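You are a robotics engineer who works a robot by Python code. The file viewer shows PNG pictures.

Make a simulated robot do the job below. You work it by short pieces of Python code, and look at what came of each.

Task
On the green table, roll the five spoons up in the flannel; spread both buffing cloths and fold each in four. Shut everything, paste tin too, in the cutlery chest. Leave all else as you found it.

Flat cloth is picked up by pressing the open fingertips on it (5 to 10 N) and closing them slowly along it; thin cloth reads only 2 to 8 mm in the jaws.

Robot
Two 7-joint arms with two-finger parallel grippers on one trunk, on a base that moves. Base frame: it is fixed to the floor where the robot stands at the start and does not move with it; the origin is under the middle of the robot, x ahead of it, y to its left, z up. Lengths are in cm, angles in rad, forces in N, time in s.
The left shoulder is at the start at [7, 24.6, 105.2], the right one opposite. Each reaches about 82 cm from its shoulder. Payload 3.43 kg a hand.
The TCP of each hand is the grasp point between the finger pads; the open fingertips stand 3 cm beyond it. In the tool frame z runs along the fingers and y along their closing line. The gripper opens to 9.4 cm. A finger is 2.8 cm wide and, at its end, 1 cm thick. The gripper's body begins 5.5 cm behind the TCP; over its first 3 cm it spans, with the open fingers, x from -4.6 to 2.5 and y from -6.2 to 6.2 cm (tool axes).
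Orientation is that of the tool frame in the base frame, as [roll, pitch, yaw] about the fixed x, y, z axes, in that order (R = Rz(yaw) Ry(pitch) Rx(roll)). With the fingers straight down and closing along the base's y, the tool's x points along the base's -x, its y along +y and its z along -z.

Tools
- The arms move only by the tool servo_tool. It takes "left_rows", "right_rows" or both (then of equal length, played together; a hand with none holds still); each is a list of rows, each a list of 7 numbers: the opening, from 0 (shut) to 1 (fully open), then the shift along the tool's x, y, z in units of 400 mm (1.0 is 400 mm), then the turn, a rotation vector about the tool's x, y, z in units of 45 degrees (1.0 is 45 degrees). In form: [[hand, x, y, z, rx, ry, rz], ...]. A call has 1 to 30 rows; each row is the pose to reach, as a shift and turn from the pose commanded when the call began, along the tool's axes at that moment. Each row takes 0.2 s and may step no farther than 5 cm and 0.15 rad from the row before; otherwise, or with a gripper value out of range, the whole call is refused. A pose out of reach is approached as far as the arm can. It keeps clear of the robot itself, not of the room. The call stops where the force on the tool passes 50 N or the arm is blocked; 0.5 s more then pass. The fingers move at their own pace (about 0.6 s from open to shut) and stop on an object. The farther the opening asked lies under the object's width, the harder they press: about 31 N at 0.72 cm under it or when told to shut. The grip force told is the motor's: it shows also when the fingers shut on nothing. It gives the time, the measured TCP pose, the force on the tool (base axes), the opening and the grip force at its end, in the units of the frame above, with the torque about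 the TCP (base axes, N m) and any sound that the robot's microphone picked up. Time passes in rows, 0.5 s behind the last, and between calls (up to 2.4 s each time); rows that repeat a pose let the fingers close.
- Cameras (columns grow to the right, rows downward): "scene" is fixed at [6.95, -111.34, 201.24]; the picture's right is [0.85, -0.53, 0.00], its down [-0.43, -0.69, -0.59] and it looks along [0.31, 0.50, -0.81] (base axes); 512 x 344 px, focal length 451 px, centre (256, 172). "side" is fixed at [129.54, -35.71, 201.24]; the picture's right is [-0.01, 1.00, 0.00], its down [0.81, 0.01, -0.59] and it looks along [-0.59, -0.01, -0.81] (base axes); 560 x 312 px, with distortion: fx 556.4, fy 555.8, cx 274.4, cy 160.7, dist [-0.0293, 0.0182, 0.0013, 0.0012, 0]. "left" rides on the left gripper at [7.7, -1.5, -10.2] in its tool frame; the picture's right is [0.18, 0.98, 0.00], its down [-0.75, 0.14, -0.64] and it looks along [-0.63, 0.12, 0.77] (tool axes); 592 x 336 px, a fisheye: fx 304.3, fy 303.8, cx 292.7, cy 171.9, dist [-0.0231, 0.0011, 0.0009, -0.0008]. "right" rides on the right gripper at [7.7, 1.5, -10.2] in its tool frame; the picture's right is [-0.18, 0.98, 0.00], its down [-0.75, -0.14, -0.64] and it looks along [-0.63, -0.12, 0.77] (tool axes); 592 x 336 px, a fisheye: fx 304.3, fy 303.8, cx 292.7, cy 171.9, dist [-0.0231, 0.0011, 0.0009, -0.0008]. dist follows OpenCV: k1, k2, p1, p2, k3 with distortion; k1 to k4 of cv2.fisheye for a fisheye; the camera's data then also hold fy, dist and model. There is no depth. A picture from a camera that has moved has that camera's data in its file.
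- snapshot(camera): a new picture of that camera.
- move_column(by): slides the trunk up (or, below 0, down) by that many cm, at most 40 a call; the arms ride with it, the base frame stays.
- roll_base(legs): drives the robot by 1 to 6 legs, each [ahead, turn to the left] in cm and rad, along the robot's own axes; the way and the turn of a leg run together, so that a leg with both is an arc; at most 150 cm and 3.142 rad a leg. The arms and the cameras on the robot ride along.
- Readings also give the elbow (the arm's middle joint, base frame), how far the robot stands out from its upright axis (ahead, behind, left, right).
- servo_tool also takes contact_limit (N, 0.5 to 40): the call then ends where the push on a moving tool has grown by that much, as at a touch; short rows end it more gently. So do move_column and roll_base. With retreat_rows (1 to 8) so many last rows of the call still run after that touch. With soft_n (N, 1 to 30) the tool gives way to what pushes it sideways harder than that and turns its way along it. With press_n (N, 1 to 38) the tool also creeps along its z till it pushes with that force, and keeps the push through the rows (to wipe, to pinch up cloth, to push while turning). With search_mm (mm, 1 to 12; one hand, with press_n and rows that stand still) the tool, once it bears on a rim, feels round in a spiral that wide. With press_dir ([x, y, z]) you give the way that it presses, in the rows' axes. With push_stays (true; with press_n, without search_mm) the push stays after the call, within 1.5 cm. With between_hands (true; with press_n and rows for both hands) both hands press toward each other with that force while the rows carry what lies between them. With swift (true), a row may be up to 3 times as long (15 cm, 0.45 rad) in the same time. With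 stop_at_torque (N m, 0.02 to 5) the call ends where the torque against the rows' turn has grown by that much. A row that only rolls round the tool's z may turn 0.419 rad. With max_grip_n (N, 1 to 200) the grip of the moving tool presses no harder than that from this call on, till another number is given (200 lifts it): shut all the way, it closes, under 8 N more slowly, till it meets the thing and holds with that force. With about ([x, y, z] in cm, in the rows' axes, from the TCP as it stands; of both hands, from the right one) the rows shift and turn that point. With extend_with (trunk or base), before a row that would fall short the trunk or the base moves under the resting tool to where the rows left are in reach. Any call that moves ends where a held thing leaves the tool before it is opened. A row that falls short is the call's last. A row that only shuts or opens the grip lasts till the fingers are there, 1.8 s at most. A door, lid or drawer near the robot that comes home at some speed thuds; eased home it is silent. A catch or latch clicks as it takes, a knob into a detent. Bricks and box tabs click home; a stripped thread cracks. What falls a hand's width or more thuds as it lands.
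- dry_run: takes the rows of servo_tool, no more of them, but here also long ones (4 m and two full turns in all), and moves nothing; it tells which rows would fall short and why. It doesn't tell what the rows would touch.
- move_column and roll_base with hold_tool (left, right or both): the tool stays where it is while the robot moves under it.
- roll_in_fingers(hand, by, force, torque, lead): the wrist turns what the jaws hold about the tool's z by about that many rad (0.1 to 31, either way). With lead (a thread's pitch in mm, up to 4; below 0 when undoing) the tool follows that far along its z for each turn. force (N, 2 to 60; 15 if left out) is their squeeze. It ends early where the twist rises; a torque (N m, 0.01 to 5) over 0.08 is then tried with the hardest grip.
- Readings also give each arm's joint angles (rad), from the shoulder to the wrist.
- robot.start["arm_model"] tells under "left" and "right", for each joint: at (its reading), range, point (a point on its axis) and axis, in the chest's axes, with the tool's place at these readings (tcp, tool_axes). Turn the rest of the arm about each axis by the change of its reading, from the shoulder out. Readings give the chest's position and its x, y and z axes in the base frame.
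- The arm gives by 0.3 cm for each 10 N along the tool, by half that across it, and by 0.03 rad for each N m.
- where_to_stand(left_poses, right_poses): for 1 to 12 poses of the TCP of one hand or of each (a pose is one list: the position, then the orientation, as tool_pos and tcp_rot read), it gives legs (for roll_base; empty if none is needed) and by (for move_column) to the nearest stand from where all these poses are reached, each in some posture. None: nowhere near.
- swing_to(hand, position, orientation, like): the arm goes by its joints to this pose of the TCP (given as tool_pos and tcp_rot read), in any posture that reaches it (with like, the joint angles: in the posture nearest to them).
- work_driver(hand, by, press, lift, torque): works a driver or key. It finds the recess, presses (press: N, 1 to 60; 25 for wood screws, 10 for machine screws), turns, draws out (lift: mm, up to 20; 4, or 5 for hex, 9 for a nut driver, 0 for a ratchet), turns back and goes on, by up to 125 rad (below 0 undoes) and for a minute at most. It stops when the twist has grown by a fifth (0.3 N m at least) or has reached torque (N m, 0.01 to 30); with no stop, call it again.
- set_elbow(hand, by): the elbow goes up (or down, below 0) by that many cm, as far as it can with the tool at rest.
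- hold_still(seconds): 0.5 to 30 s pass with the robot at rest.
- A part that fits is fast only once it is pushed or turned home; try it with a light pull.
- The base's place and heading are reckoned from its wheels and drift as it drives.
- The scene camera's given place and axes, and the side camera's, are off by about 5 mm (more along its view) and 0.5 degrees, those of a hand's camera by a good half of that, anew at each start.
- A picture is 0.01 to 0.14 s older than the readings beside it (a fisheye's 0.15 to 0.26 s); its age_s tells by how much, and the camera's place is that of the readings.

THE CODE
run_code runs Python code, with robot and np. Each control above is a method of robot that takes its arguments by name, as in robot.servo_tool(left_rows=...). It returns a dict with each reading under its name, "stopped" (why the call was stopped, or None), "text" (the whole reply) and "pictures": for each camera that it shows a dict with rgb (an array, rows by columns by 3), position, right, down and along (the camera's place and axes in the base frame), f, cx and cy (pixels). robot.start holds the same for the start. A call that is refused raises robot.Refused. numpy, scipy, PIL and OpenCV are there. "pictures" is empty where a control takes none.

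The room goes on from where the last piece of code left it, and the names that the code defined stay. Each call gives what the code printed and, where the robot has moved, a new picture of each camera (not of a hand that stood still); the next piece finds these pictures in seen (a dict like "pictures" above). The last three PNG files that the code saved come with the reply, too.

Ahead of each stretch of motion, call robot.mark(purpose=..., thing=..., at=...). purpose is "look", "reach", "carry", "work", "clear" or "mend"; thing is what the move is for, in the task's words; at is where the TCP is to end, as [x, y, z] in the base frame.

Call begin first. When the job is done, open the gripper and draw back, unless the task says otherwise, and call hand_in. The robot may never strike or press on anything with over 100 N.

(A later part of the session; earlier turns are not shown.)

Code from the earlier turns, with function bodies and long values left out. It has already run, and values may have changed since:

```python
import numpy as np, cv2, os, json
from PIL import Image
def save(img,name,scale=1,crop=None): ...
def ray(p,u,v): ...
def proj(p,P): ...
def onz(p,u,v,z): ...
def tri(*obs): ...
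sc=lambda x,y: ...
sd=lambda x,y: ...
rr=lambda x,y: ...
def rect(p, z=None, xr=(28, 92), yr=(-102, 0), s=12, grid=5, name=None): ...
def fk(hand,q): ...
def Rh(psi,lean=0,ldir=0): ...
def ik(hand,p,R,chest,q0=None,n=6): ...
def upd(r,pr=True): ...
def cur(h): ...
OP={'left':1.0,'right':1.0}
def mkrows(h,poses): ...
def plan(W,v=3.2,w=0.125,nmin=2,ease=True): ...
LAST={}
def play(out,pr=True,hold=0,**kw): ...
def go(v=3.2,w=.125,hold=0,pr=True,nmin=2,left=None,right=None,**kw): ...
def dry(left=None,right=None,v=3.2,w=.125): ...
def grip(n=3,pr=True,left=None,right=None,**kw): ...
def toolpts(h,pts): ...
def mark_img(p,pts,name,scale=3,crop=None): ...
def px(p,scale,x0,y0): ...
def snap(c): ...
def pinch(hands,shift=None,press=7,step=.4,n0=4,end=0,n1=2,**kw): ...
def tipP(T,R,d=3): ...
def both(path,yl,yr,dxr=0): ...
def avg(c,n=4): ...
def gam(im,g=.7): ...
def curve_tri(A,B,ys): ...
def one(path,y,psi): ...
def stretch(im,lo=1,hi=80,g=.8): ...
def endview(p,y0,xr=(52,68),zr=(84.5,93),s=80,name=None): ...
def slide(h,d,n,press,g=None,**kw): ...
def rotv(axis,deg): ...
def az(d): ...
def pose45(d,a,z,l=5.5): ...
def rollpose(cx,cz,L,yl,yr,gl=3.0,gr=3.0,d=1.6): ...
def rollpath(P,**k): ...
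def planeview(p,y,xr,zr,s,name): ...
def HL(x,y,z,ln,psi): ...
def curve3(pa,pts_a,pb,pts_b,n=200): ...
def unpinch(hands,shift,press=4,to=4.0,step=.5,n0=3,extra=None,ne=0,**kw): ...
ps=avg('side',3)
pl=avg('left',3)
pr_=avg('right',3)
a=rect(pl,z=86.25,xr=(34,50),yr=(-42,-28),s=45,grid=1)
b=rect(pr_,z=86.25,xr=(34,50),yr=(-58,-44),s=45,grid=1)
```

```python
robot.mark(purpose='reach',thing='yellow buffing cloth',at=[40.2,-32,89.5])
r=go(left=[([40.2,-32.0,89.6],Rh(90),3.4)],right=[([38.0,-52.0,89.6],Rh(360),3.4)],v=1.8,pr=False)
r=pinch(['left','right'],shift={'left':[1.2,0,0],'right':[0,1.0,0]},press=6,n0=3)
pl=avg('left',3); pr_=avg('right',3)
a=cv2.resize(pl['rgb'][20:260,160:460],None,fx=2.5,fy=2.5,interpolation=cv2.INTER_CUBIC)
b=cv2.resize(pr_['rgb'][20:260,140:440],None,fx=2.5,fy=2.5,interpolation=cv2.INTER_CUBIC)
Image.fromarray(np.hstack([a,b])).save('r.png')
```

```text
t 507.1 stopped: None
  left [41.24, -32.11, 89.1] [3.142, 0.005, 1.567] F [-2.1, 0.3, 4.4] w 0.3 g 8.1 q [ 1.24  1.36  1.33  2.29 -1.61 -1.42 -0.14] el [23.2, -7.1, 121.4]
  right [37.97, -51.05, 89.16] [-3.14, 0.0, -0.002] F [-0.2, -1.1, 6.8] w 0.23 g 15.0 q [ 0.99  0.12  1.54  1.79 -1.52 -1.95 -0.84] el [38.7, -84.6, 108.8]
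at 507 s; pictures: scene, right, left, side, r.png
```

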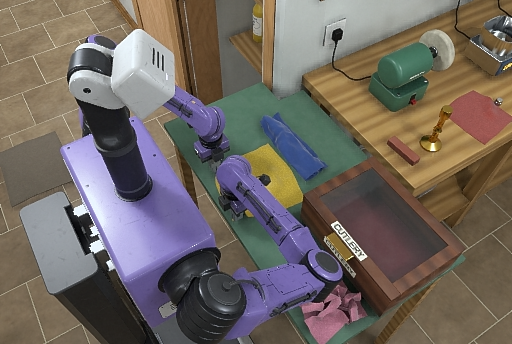

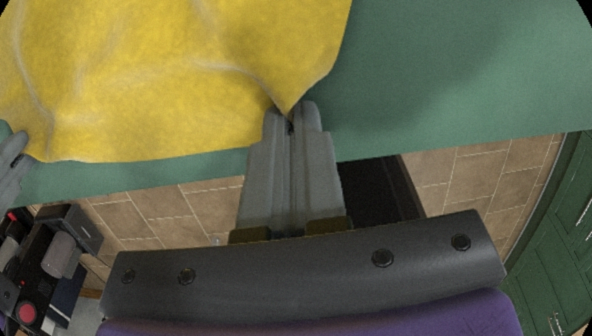

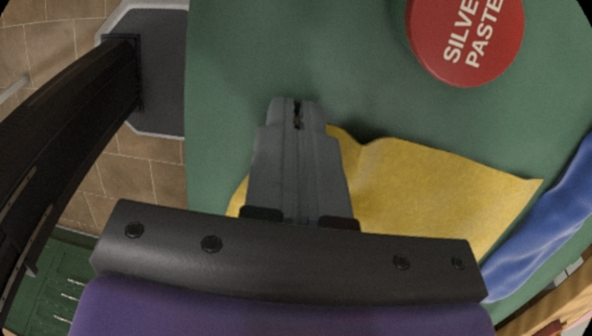

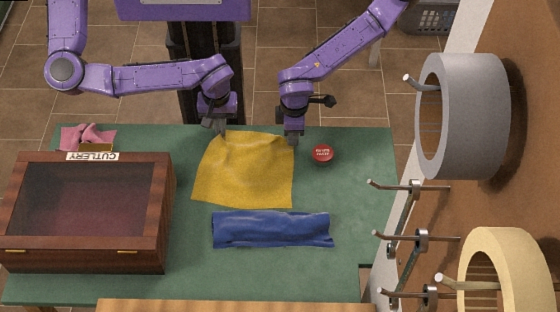

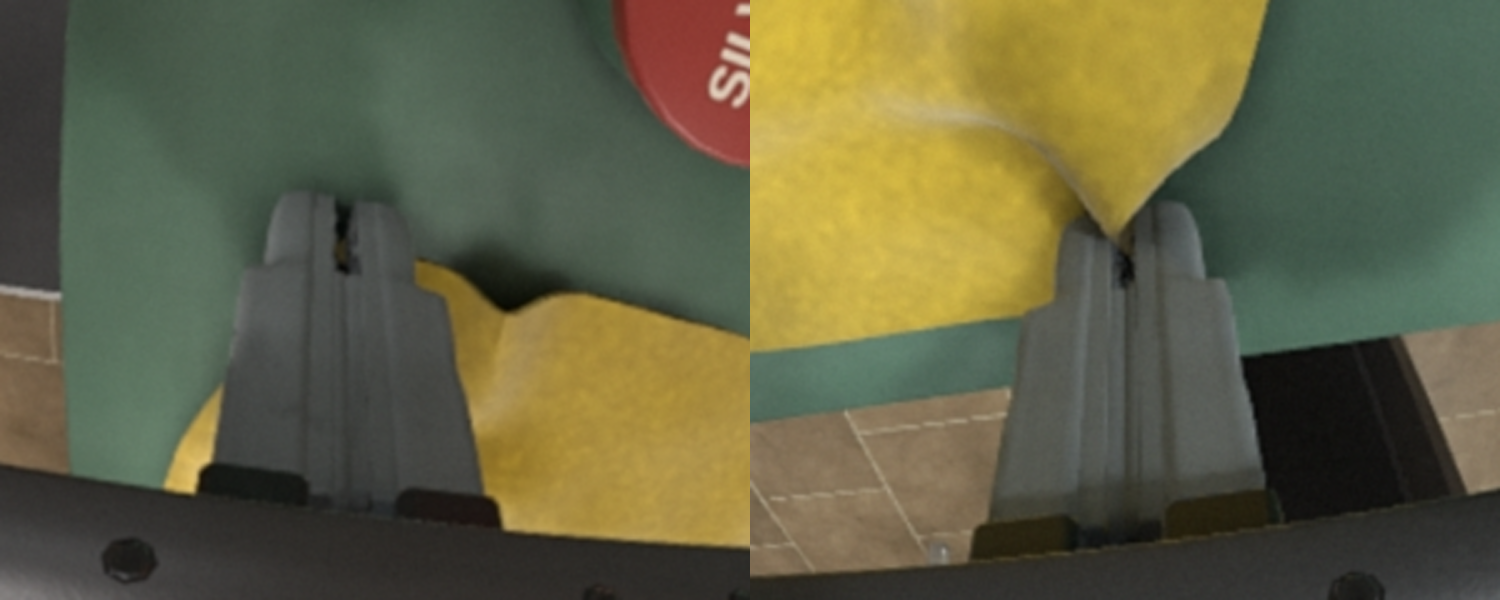

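```python
robot.mark(purpose='work',thing='yellow buffing cloth',at=[59.8,-33.2,90.3])
PL=[(42.2,-32.2,90,2),(45.5,-32.4,93.5,8),(50,-32.7,94.5,15),(55,-33,92,24),(58.3,-33.2,87.8,30)]
PR=[(39,-51.2,90.2,2),(42.6,-51.5,94,6),(47.5,-51.8,95,10),(52.8,-52.2,92.3,15),(56.3,-52.4,87.9,20)]
L=[HL(*p,90) for p in PL];Rr=[HL(*p,360) for p in PR]
d=dry(left=L,right=Rr)
if 'every row is in reach' in d['text']:
    r=go(left=L,right=Rr,v=2.4,hold=2)
    ps=avg('side',3);pc=avg('scene',3);pl=avg('left',3); pr_=avg('right',3)
    rect(ps,z=86.5,xr=(36,70),yr=(-62,-26),s=24,grid=2,name='s.png')
    save(pl['rgb'],'l.png',2);save(pr_['rgb'],'rr.png',2)
```

```text
10 rows; every row is in reach
t 510.2 stopped: None
  left [59.93, -33.13, 90.14] [-2.613, -0.002, 1.571] F [-0.3, -0.6, 0.9] w 0.28 g 8.5 q [ 1.34  0.57  1.4   1.   -0.64 -2.09 -0.42] el [40.2, -21.8, 118.3]
  right [57.34, -52.35, 90.51] [-3.136, 0.347, 0.004] F [-0.7, 0.5, -0.1] w 0.23 g 15.1 q [ 1.15 -0.2   1.82  0.68 -1.13 -2.06 -1.6 ] el [40.1, -75.6, 114.0]
at 510 s; pictures: scene, right, left, side, s.png, l.png, rr.png
```

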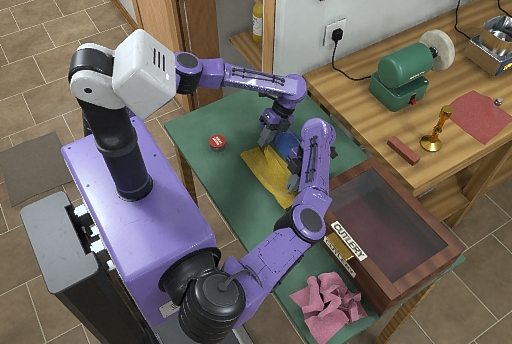

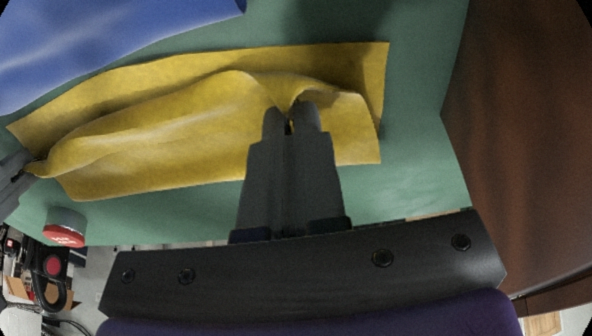

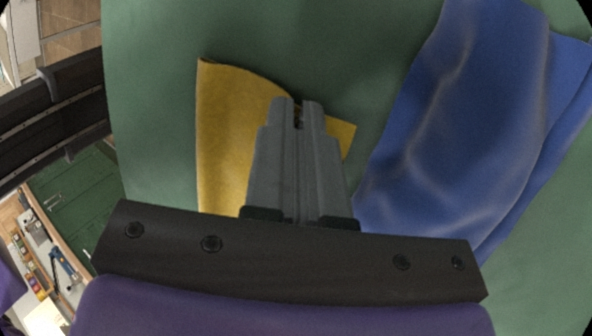

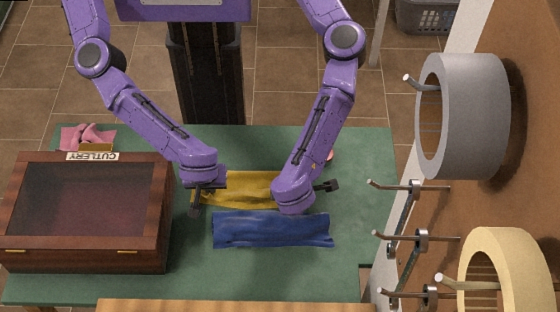

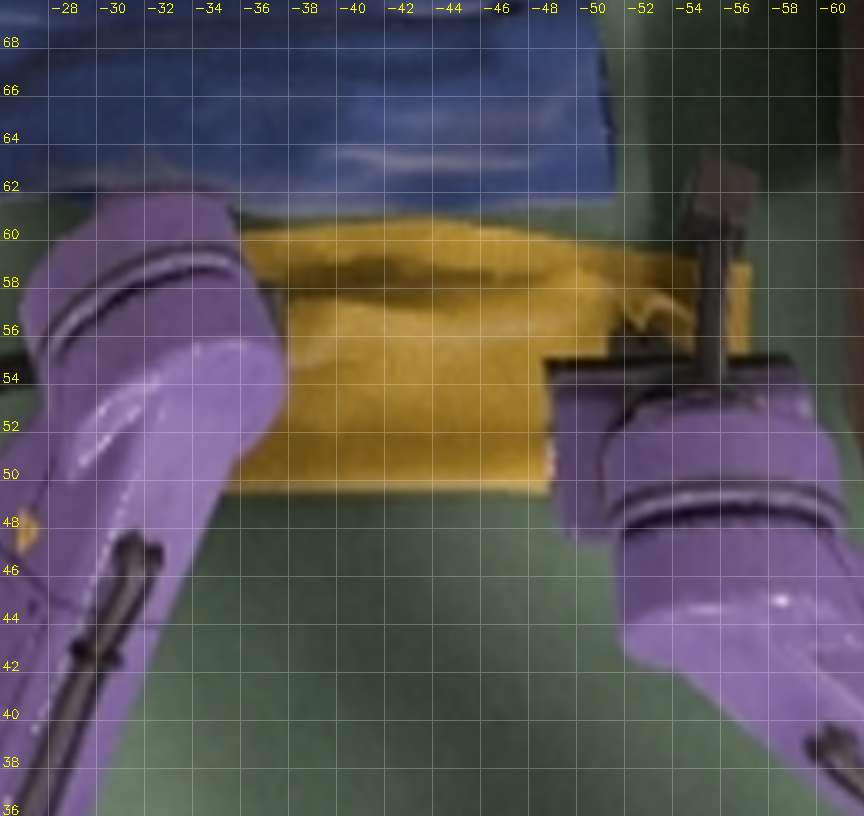

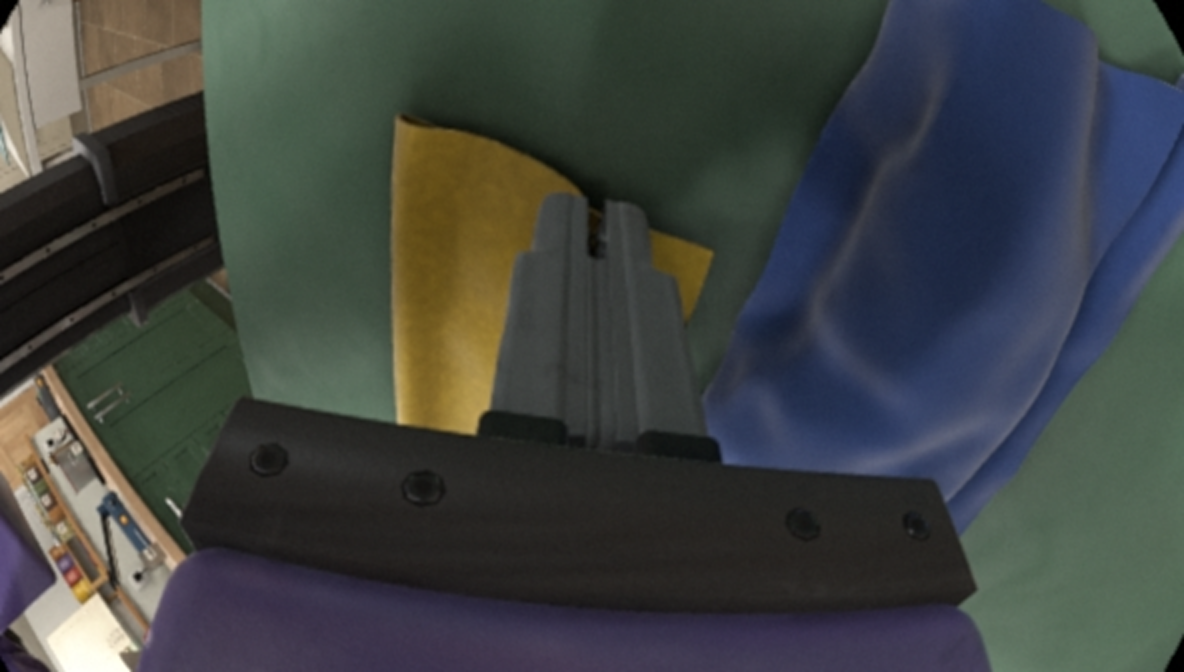

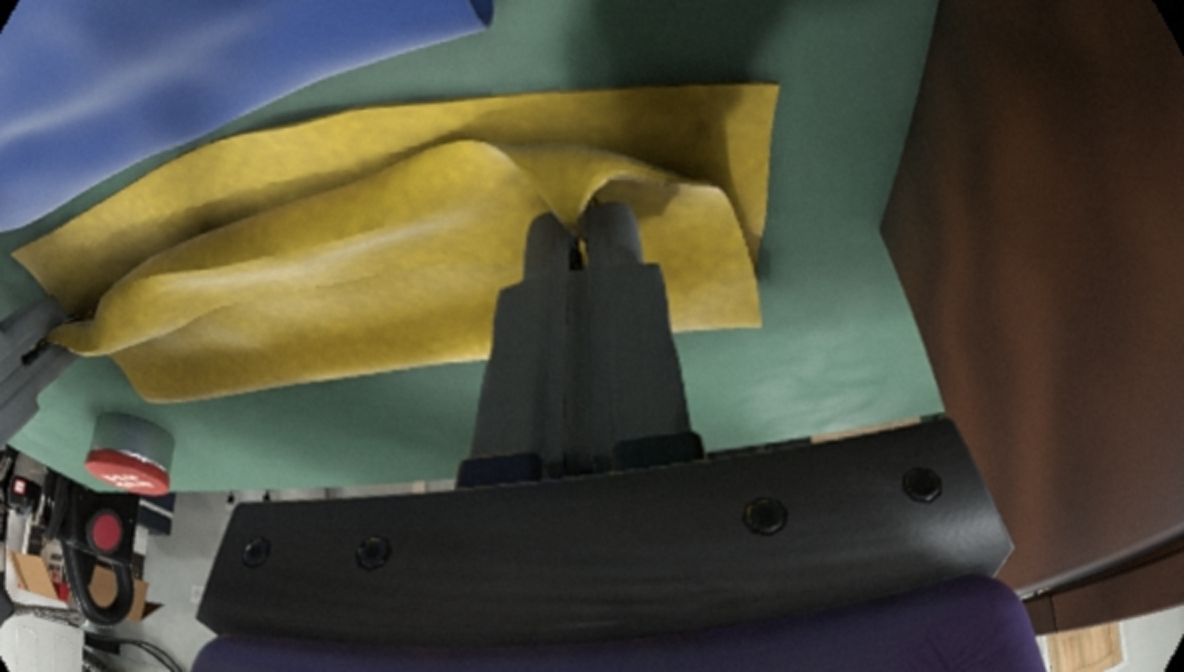

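```python
robot.mark(purpose='clear',thing='yellow buffing cloth',at=[58,-32,97])
def H(x,y,z,ln,psi,g): 
    R=Rh(psi,ln);return (tipP([x,y,z],R),R,g)
r=grip(2,pr=False,left=2.4,right=3.4)
L=[H(59.6,-33.2,88.2,26,90,2.8),H(60.2,-33,90.5,16,90,3.2),H(58,-32,94,0,90,3.3)]
Rr=[H(57,-52.4,88.6,18,360,3.8),H(57.5,-52.4,91,10,360,3.8),H(55,-52.4,94,0,360,3.8)]
r=go(left=L,right=Rr,v=2.2,hold=2)
ps=avg('side',3);pc=avg('scene',3);pl=avg('left',3); pr_=avg('right',3)
rect(ps,z=86.5,xr=(42,66),yr=(-62,-26),s=28,grid=2,name='s.png')
save(pl['rgb'],'l.png',2);save(pr_['rgb'],'rr.png',2)
```

```text
t 512.8 stopped: None
  left [58.01, -31.98, 97.04] [3.133, -0.002, 1.571] F [-0.1, -0.1, -0.8] w 3.29 g 0.1 q [ 1.44  1.04  1.48  1.78 -1.19 -1.65 -0.3 ] el [32.1, -11.4, 122.5]
  right [55.02, -52.44, 96.97] [3.138, 0.0, -0.005] F [0.0, 0.8, -0.3] w 3.73 g 0.0 q [ 1.18  0.06  1.77  1.37 -1.31 -2.03 -1.22] el [41.6, -83.2, 114.5]
at 513 s; pictures: scene, right, left, side, s.png, l.png, rr.png
```

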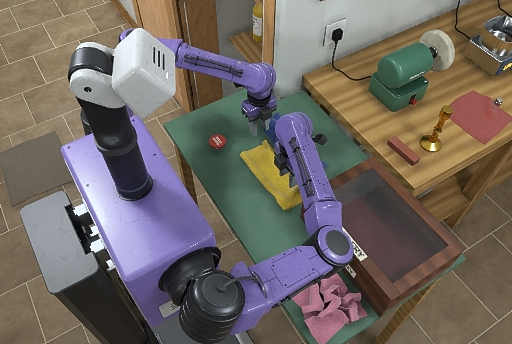

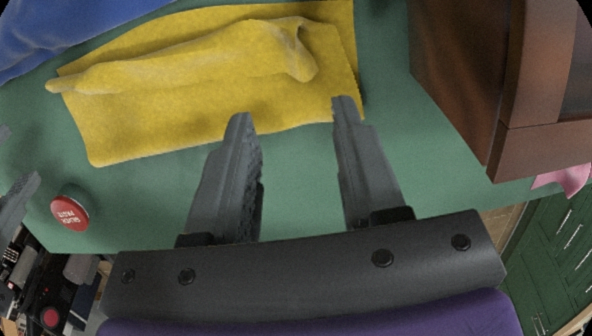

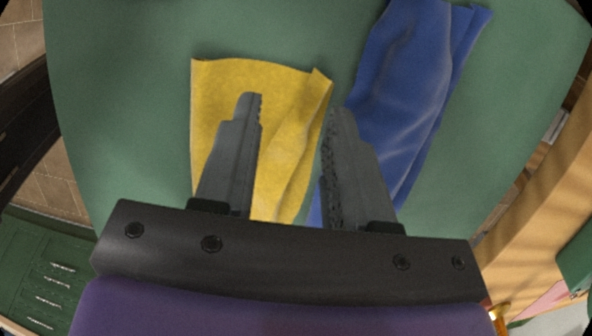

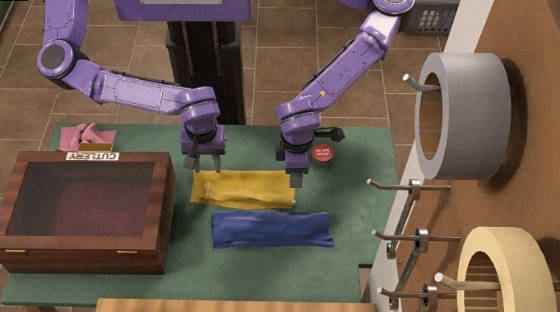

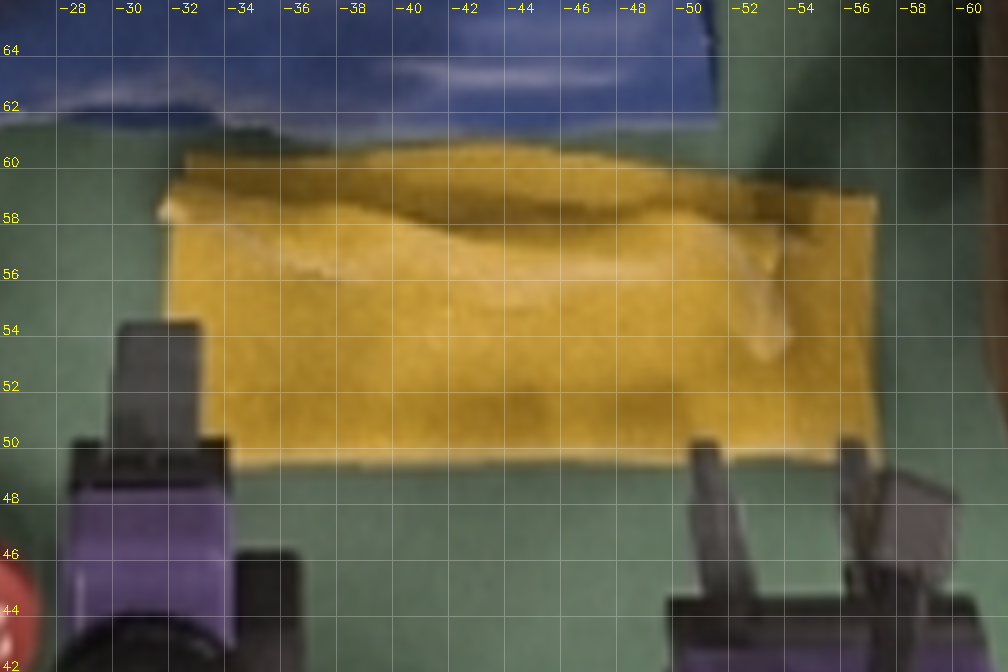

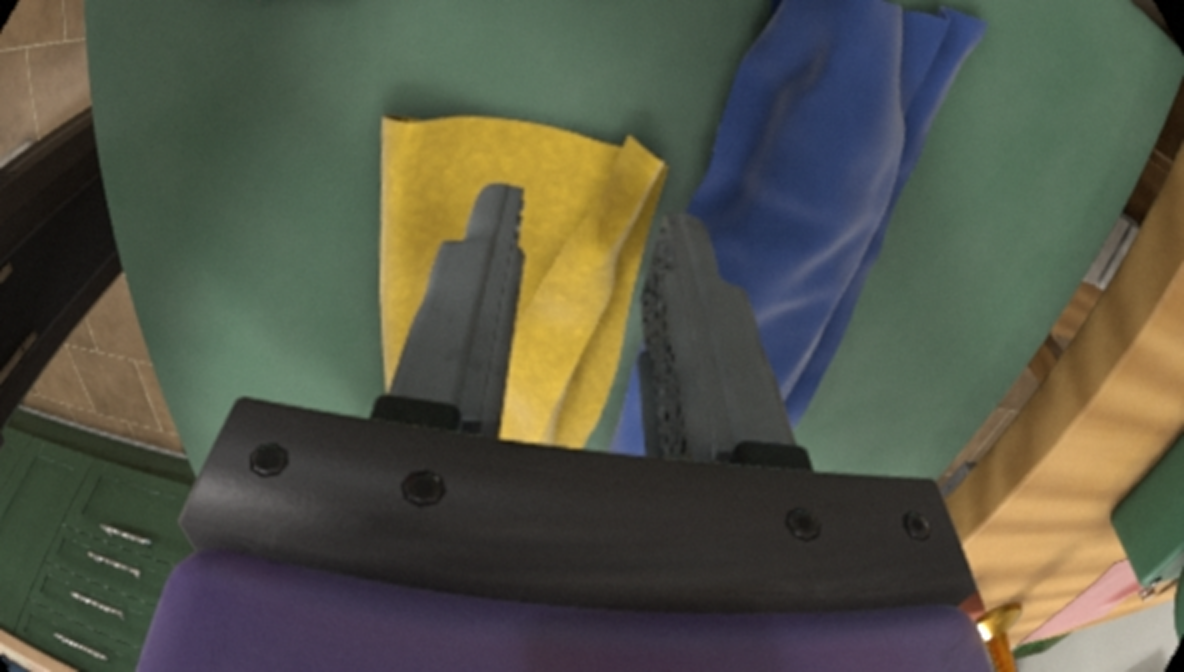

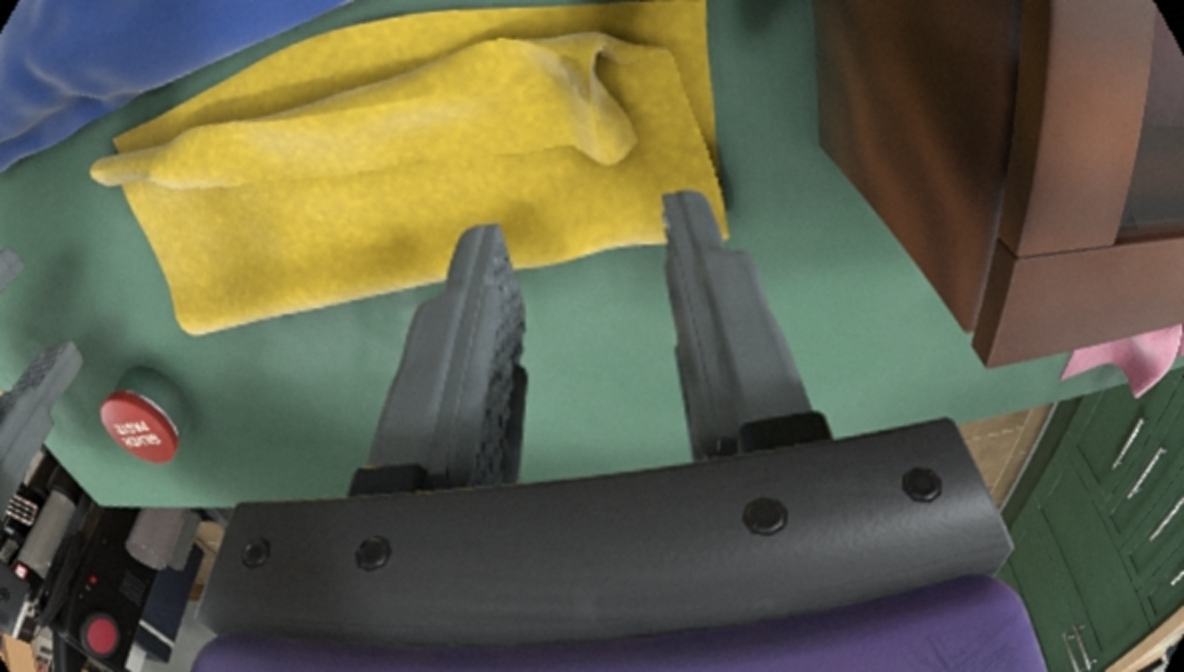

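```python
a=rect(pl,z=87.2,xr=(47,65),yr=(-60,-28),s=32,grid=2)
b=rect(pr_,z=87.2,xr=(47,65),yr=(-60,-28),s=32,grid=2)
Image.fromarray(np.vstack([a,b])).save('r.png')
a=rect(pl,z=86.3,xr=(47,65),yr=(-42,-28),s=40,grid=1,name='l.png')
```

```text
at 513 s; pictures: r.png, l.png
```

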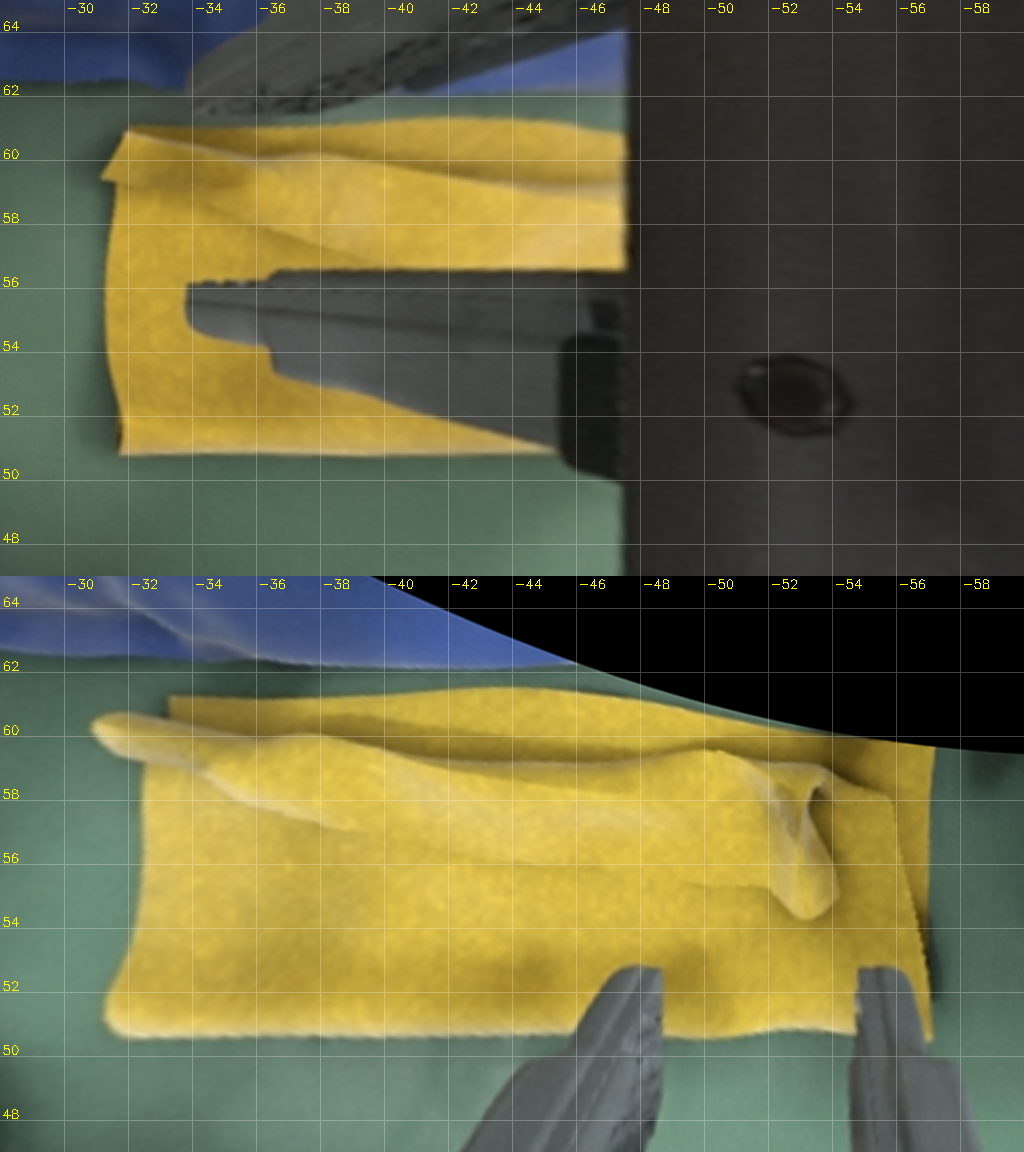

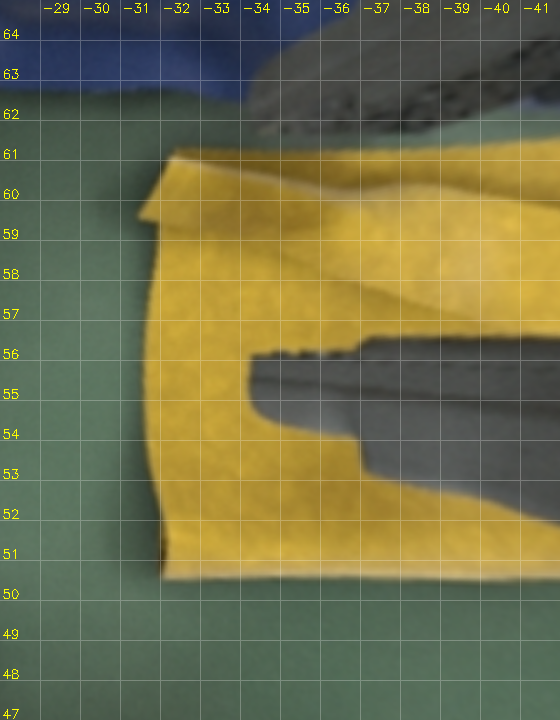

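```python
robot.mark(purpose='work',thing='yellow buffing cloth',at=[60.3,-50.3,89.5])
Z=Rh(360)
L=[([56.2,-33.8,93.5],Rh(30),3.3),([55.5,-34.6,90.6],Rh(0),3.3),([55.5,-34.6,89.17],Rh(0),3.3)]
Rr=[([53,-51,93.5],Z,4.6),([52.4,-50.3,90.8],Z,4.6),([52.5,-50.3,89.55],Z,4.6)]
d=dry(left=L,right=Rr)
if 'every row is in reach' in d['text']:
    r=go(left=L,right=Rr,v=2.0,w=.14)
    r=go(right=[([54,-50.3,89.45],Z,4.6),([59,-50.3,89.45],Z,4.6),([60.3,-50.3,89.8],Z,4.6),([60.3,-50.5,93.5],Z,4.6),([58,-52,97],Z,4.6)],v=1.4)
    ps=avg('side',3);pl=avg('left',3); pr_=avg('right',3)
    a=rect(ps,z=86.5,xr=(47,65),yr=(-60,-28),s=32,grid=2)
    b=rect(pr_,z=86.6,xr=(47,65),yr=(-60,-28),s=32,grid=2)
    Image.fromarray(np.vstack([a,b])).save('r.png')
    save(pl['rgb'],'l.png',2);save(pr_['rgb'],'rr.png',2)
```

```text
15 rows; every row is in reach
t 516.1 stopped: None
  left [55.45, -34.63, 89.24] [3.136, 0.002, -0.002] F [-0.6, 0.0, 1.5] w 3.29 g 0.3 q [ 1.21  0.99  1.53  1.79 -1.4  -1.53 -1.84] el [32.4, -12.4, 118.4]
  right [52.46, -50.28, 89.59] [3.135, 0.002, 0.003] F [0.3, 0.8, 0.2] w 4.62 g 0.0 q [ 1.06 -0.    1.69  1.29 -1.49 -1.87 -1.28] el [39.99, -81.2, 111.2]
t 519.1 stopped: None
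  left [55.44, -34.63, 89.24] [3.138, 0.002, 0.0] F [-0.6, 0.4, 1.6] w 3.29 g 0.1 q [ 1.21  0.99  1.53  1.79 -1.39 -1.53 -1.84] el [32.3, -12.4, 118.3]
  right [57.99, -52.03, 96.99] [-3.133, 0.002, -0.003] F [0.5, 0.8, -0.3] w 4.62 g 0.0 q [ 1.2   0.    1.79  1.22 -1.33 -2.   -1.33] el [41.7, -81.5, 115.0]
at 519 s; pictures: scene, right, left, side, r.png, l.png, rr.png
```

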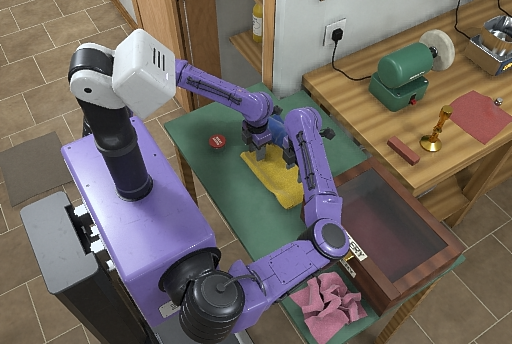

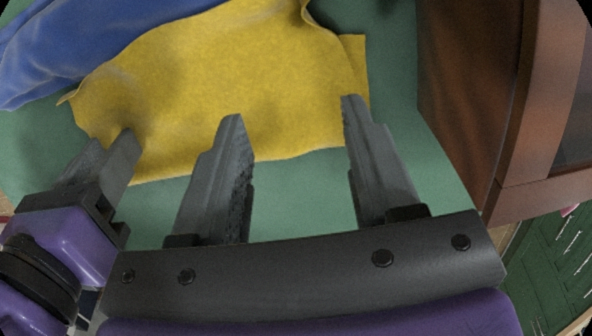

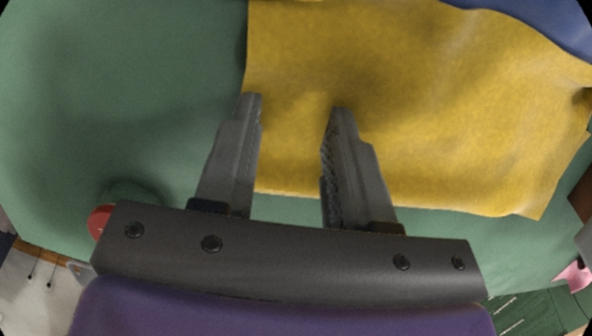

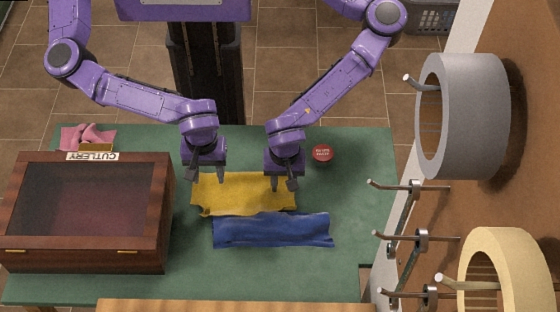

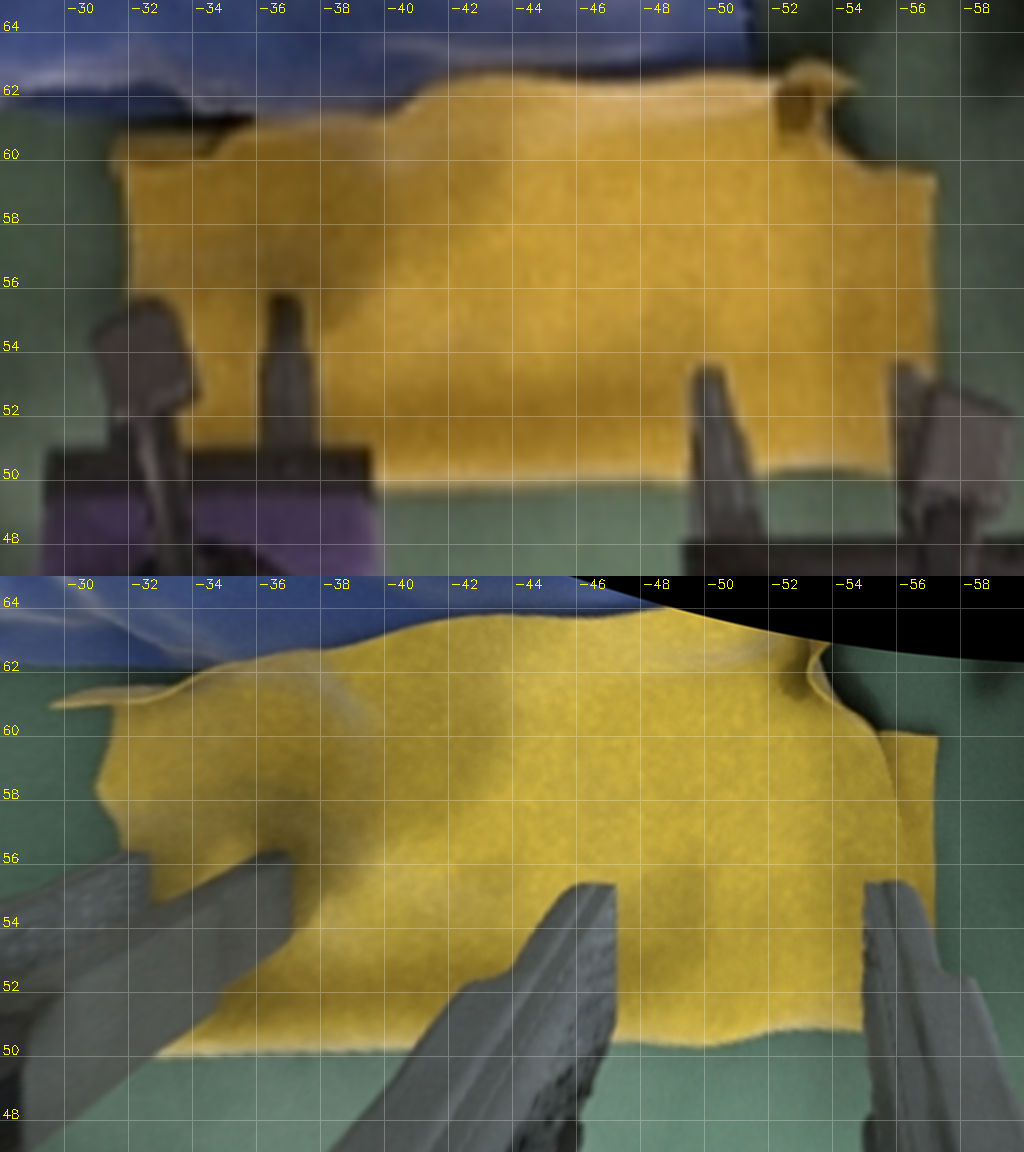

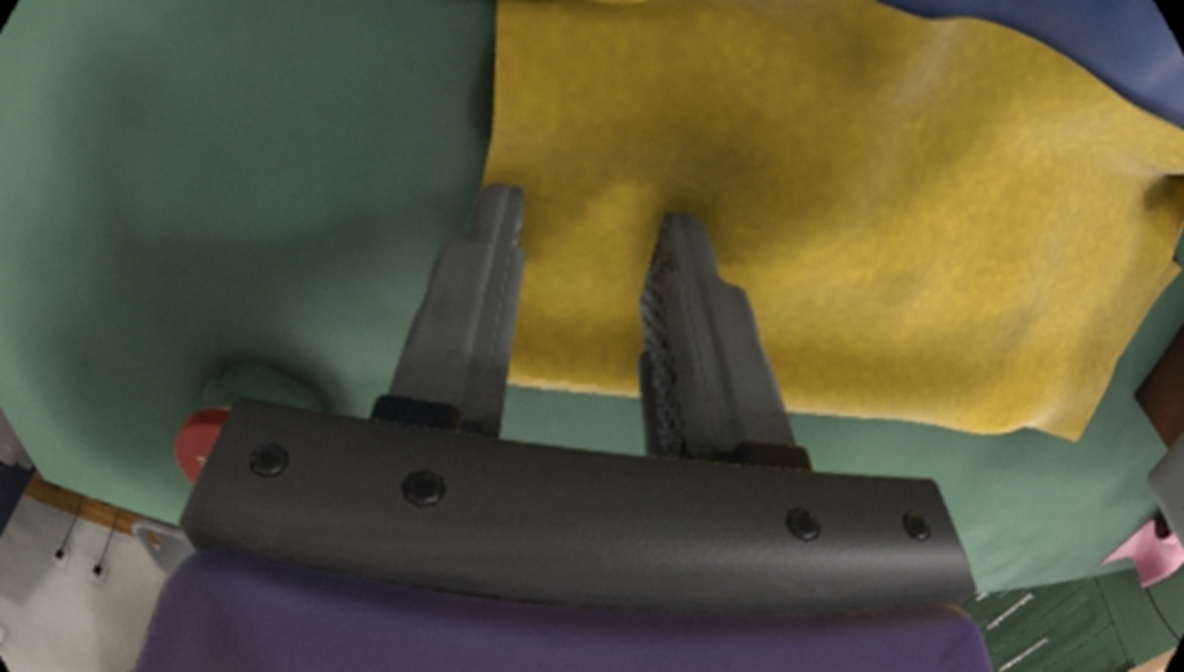

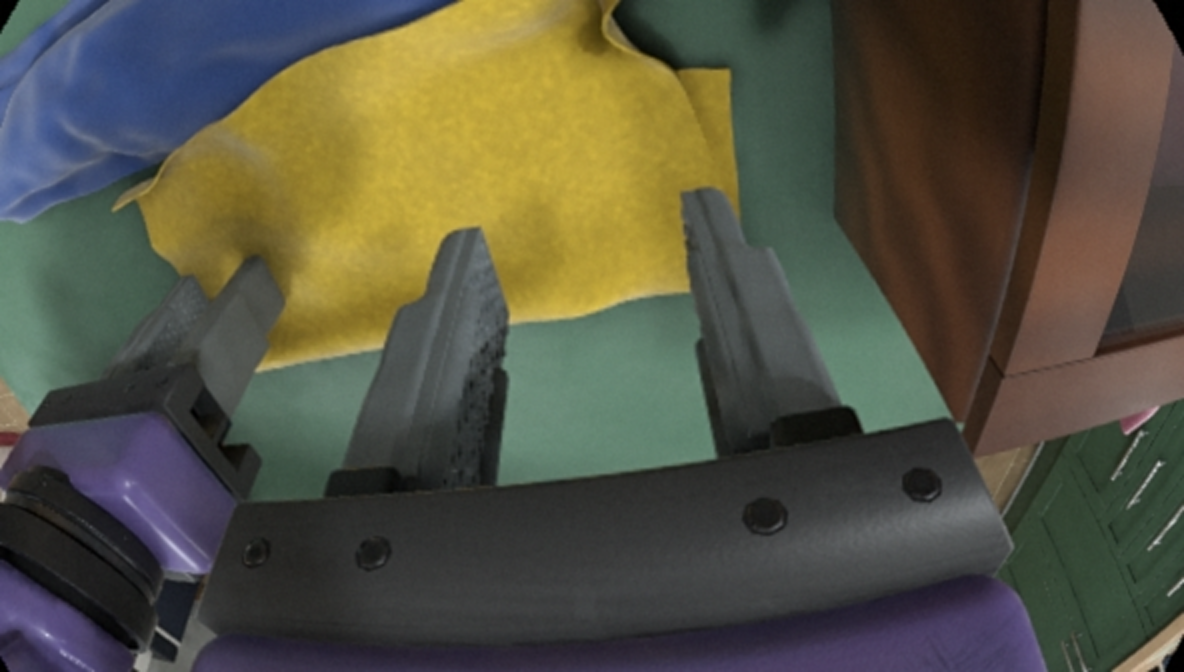

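```python
robot.mark(purpose='work',thing='yellow buffing cloth',at=[52.5,-52.5,89.3])
r=go(right=[([55.6,-51.8,91.5],Z,4.6),([55.3,-51.8,89.5],Z,4.6)],v=2.2,pr=False)
rows=[[OP['right'],0,0,0,0,0,0]]*2+slide('right',[-2.8,-0.5,0],5,0)
r=upd(robot.servo_tool(right_rows=rows,press_n=2.5))
ps=avg('side',3);pl=avg('left',3); pr_=avg('right',3)
a=rect(ps,z=86.5,xr=(45,65),yr=(-60,-28),s=32,grid=2,name='r.png')
save(pl['rgb'],'l.png',2);save(pr_['rgb'],'rr.png',2)
```

```text
t 522.9 stopped: None
  left [55.44, -34.65, 89.23] [3.136, 0.0, 0.0] F [-0.4, -0.2, 1.9] w 3.27 g 0.1 q [ 1.21  0.99  1.53  1.79 -1.4  -1.53 -1.84] el [32.4, -12.4, 118.3]
  right [52.56, -52.32, 89.26] [-3.142, -0.005, 0.005] F [1.4, 1.4, 2.6] w 4.62 g 0.1 q [ 1.05  0.07  1.69  1.37 -1.5  -1.86 -1.29] el [39.9, -83.4, 110.8]
at 523 s; pictures: scene, right, side, r.png, l.png, rr.png
```

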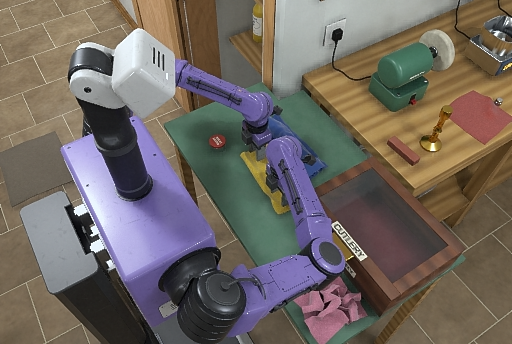

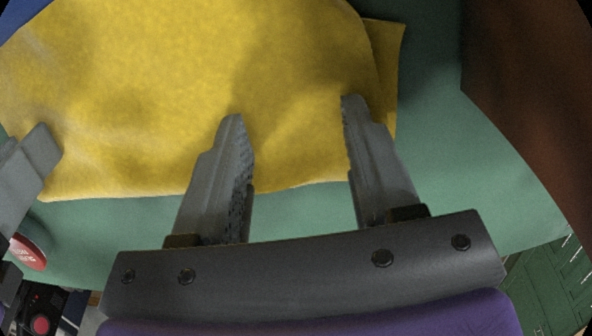

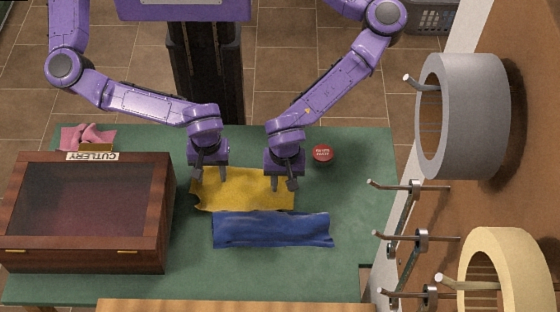

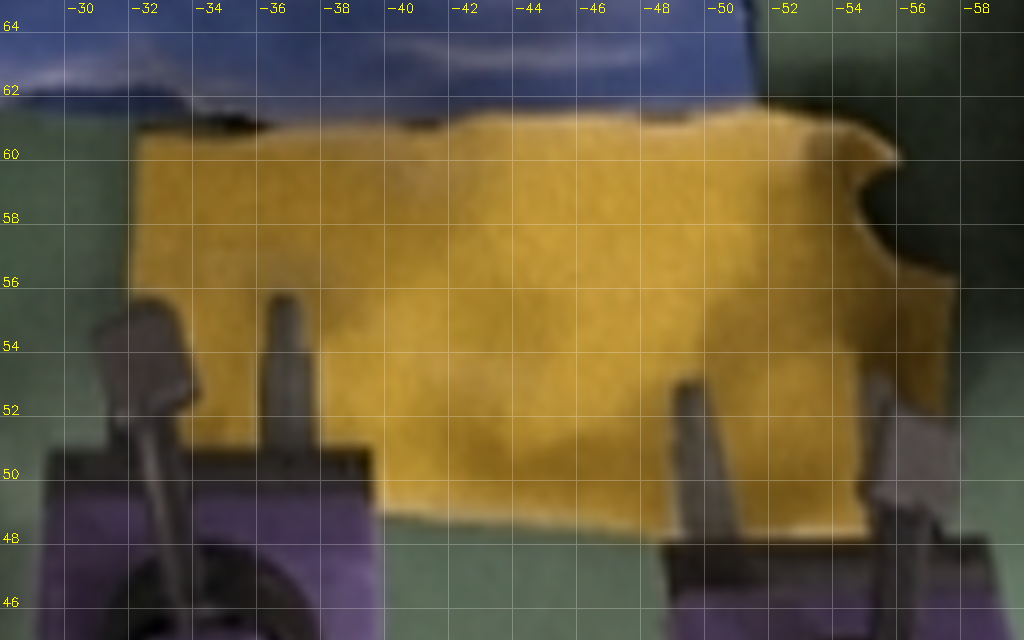

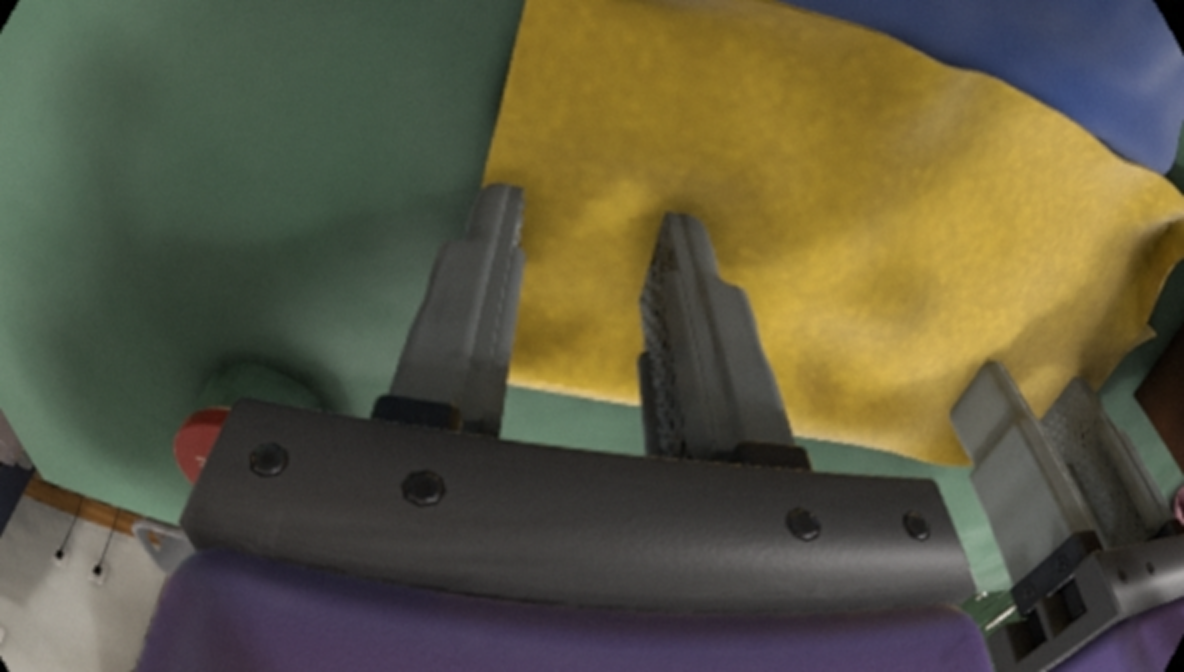

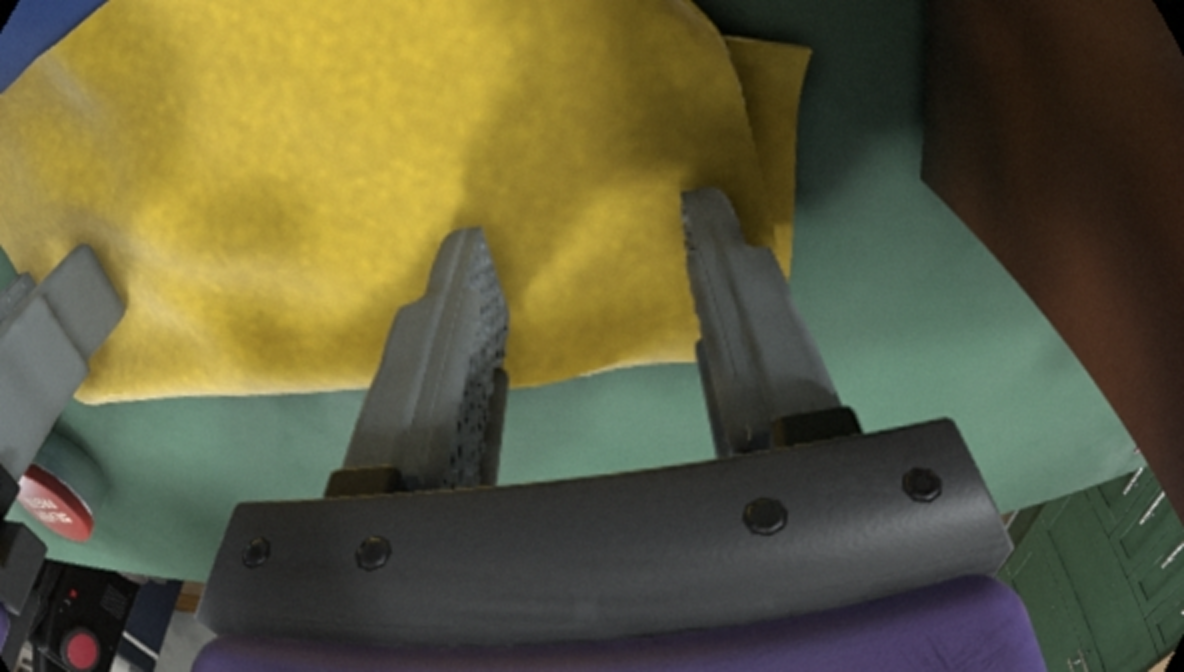

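```python
robot.mark(purpose='mend',thing='yellow buffing cloth',at=[59,-54,90])
Z10=Rh(360,10,90)
Rr=[([52.8,-52.3,91.5],Z,4.6),(tipP([56,-53.5,91],Z10),Z10,4.0),(tipP([59,-54.3,90.5],Z10),Z10,3.6)]
d=dry(right=Rr)
if 'every row is in reach' in d['text']:
    r=go(right=Rr,v=2.2,hold=1)
    ps=avg('side',3);pl=avg('left',3); pr_=avg('right',3);pc=avg('scene',3)
    a=rect(pr_,z=86.4,xr=(46,65),yr=(-61,-44),s=45,grid=1,name='r.png')
    save(pl['rgb'],'l.png',5,(440,20,592,240));save(pr_['rgb'],'rr.png',4,(180,0,460,200))
```

```text
5 rows; every row is in reach
t 524.8 stopped: None
  left [55.45, -34.64, 89.24] [3.138, 0.0, 0.0] F [-0.5, 0.4, 1.5] w 3.29 g 0.0 q [ 1.21  0.99  1.53  1.79 -1.4  -1.53 -1.84] el [32.3, -12.4, 118.3]
  right [58.93, -53.81, 93.32] [2.965, 0.003, -0.003] F [-0.7, 0.7, 0.5] w 3.73 g 0.2 q [ 1.2  -0.09  1.7   1.03 -1.35 -2.06 -1.35] el [41.3, -78.9, 114.9]
at 525 s; pictures: scene, right, side, r.png, l.png, rr.png
```

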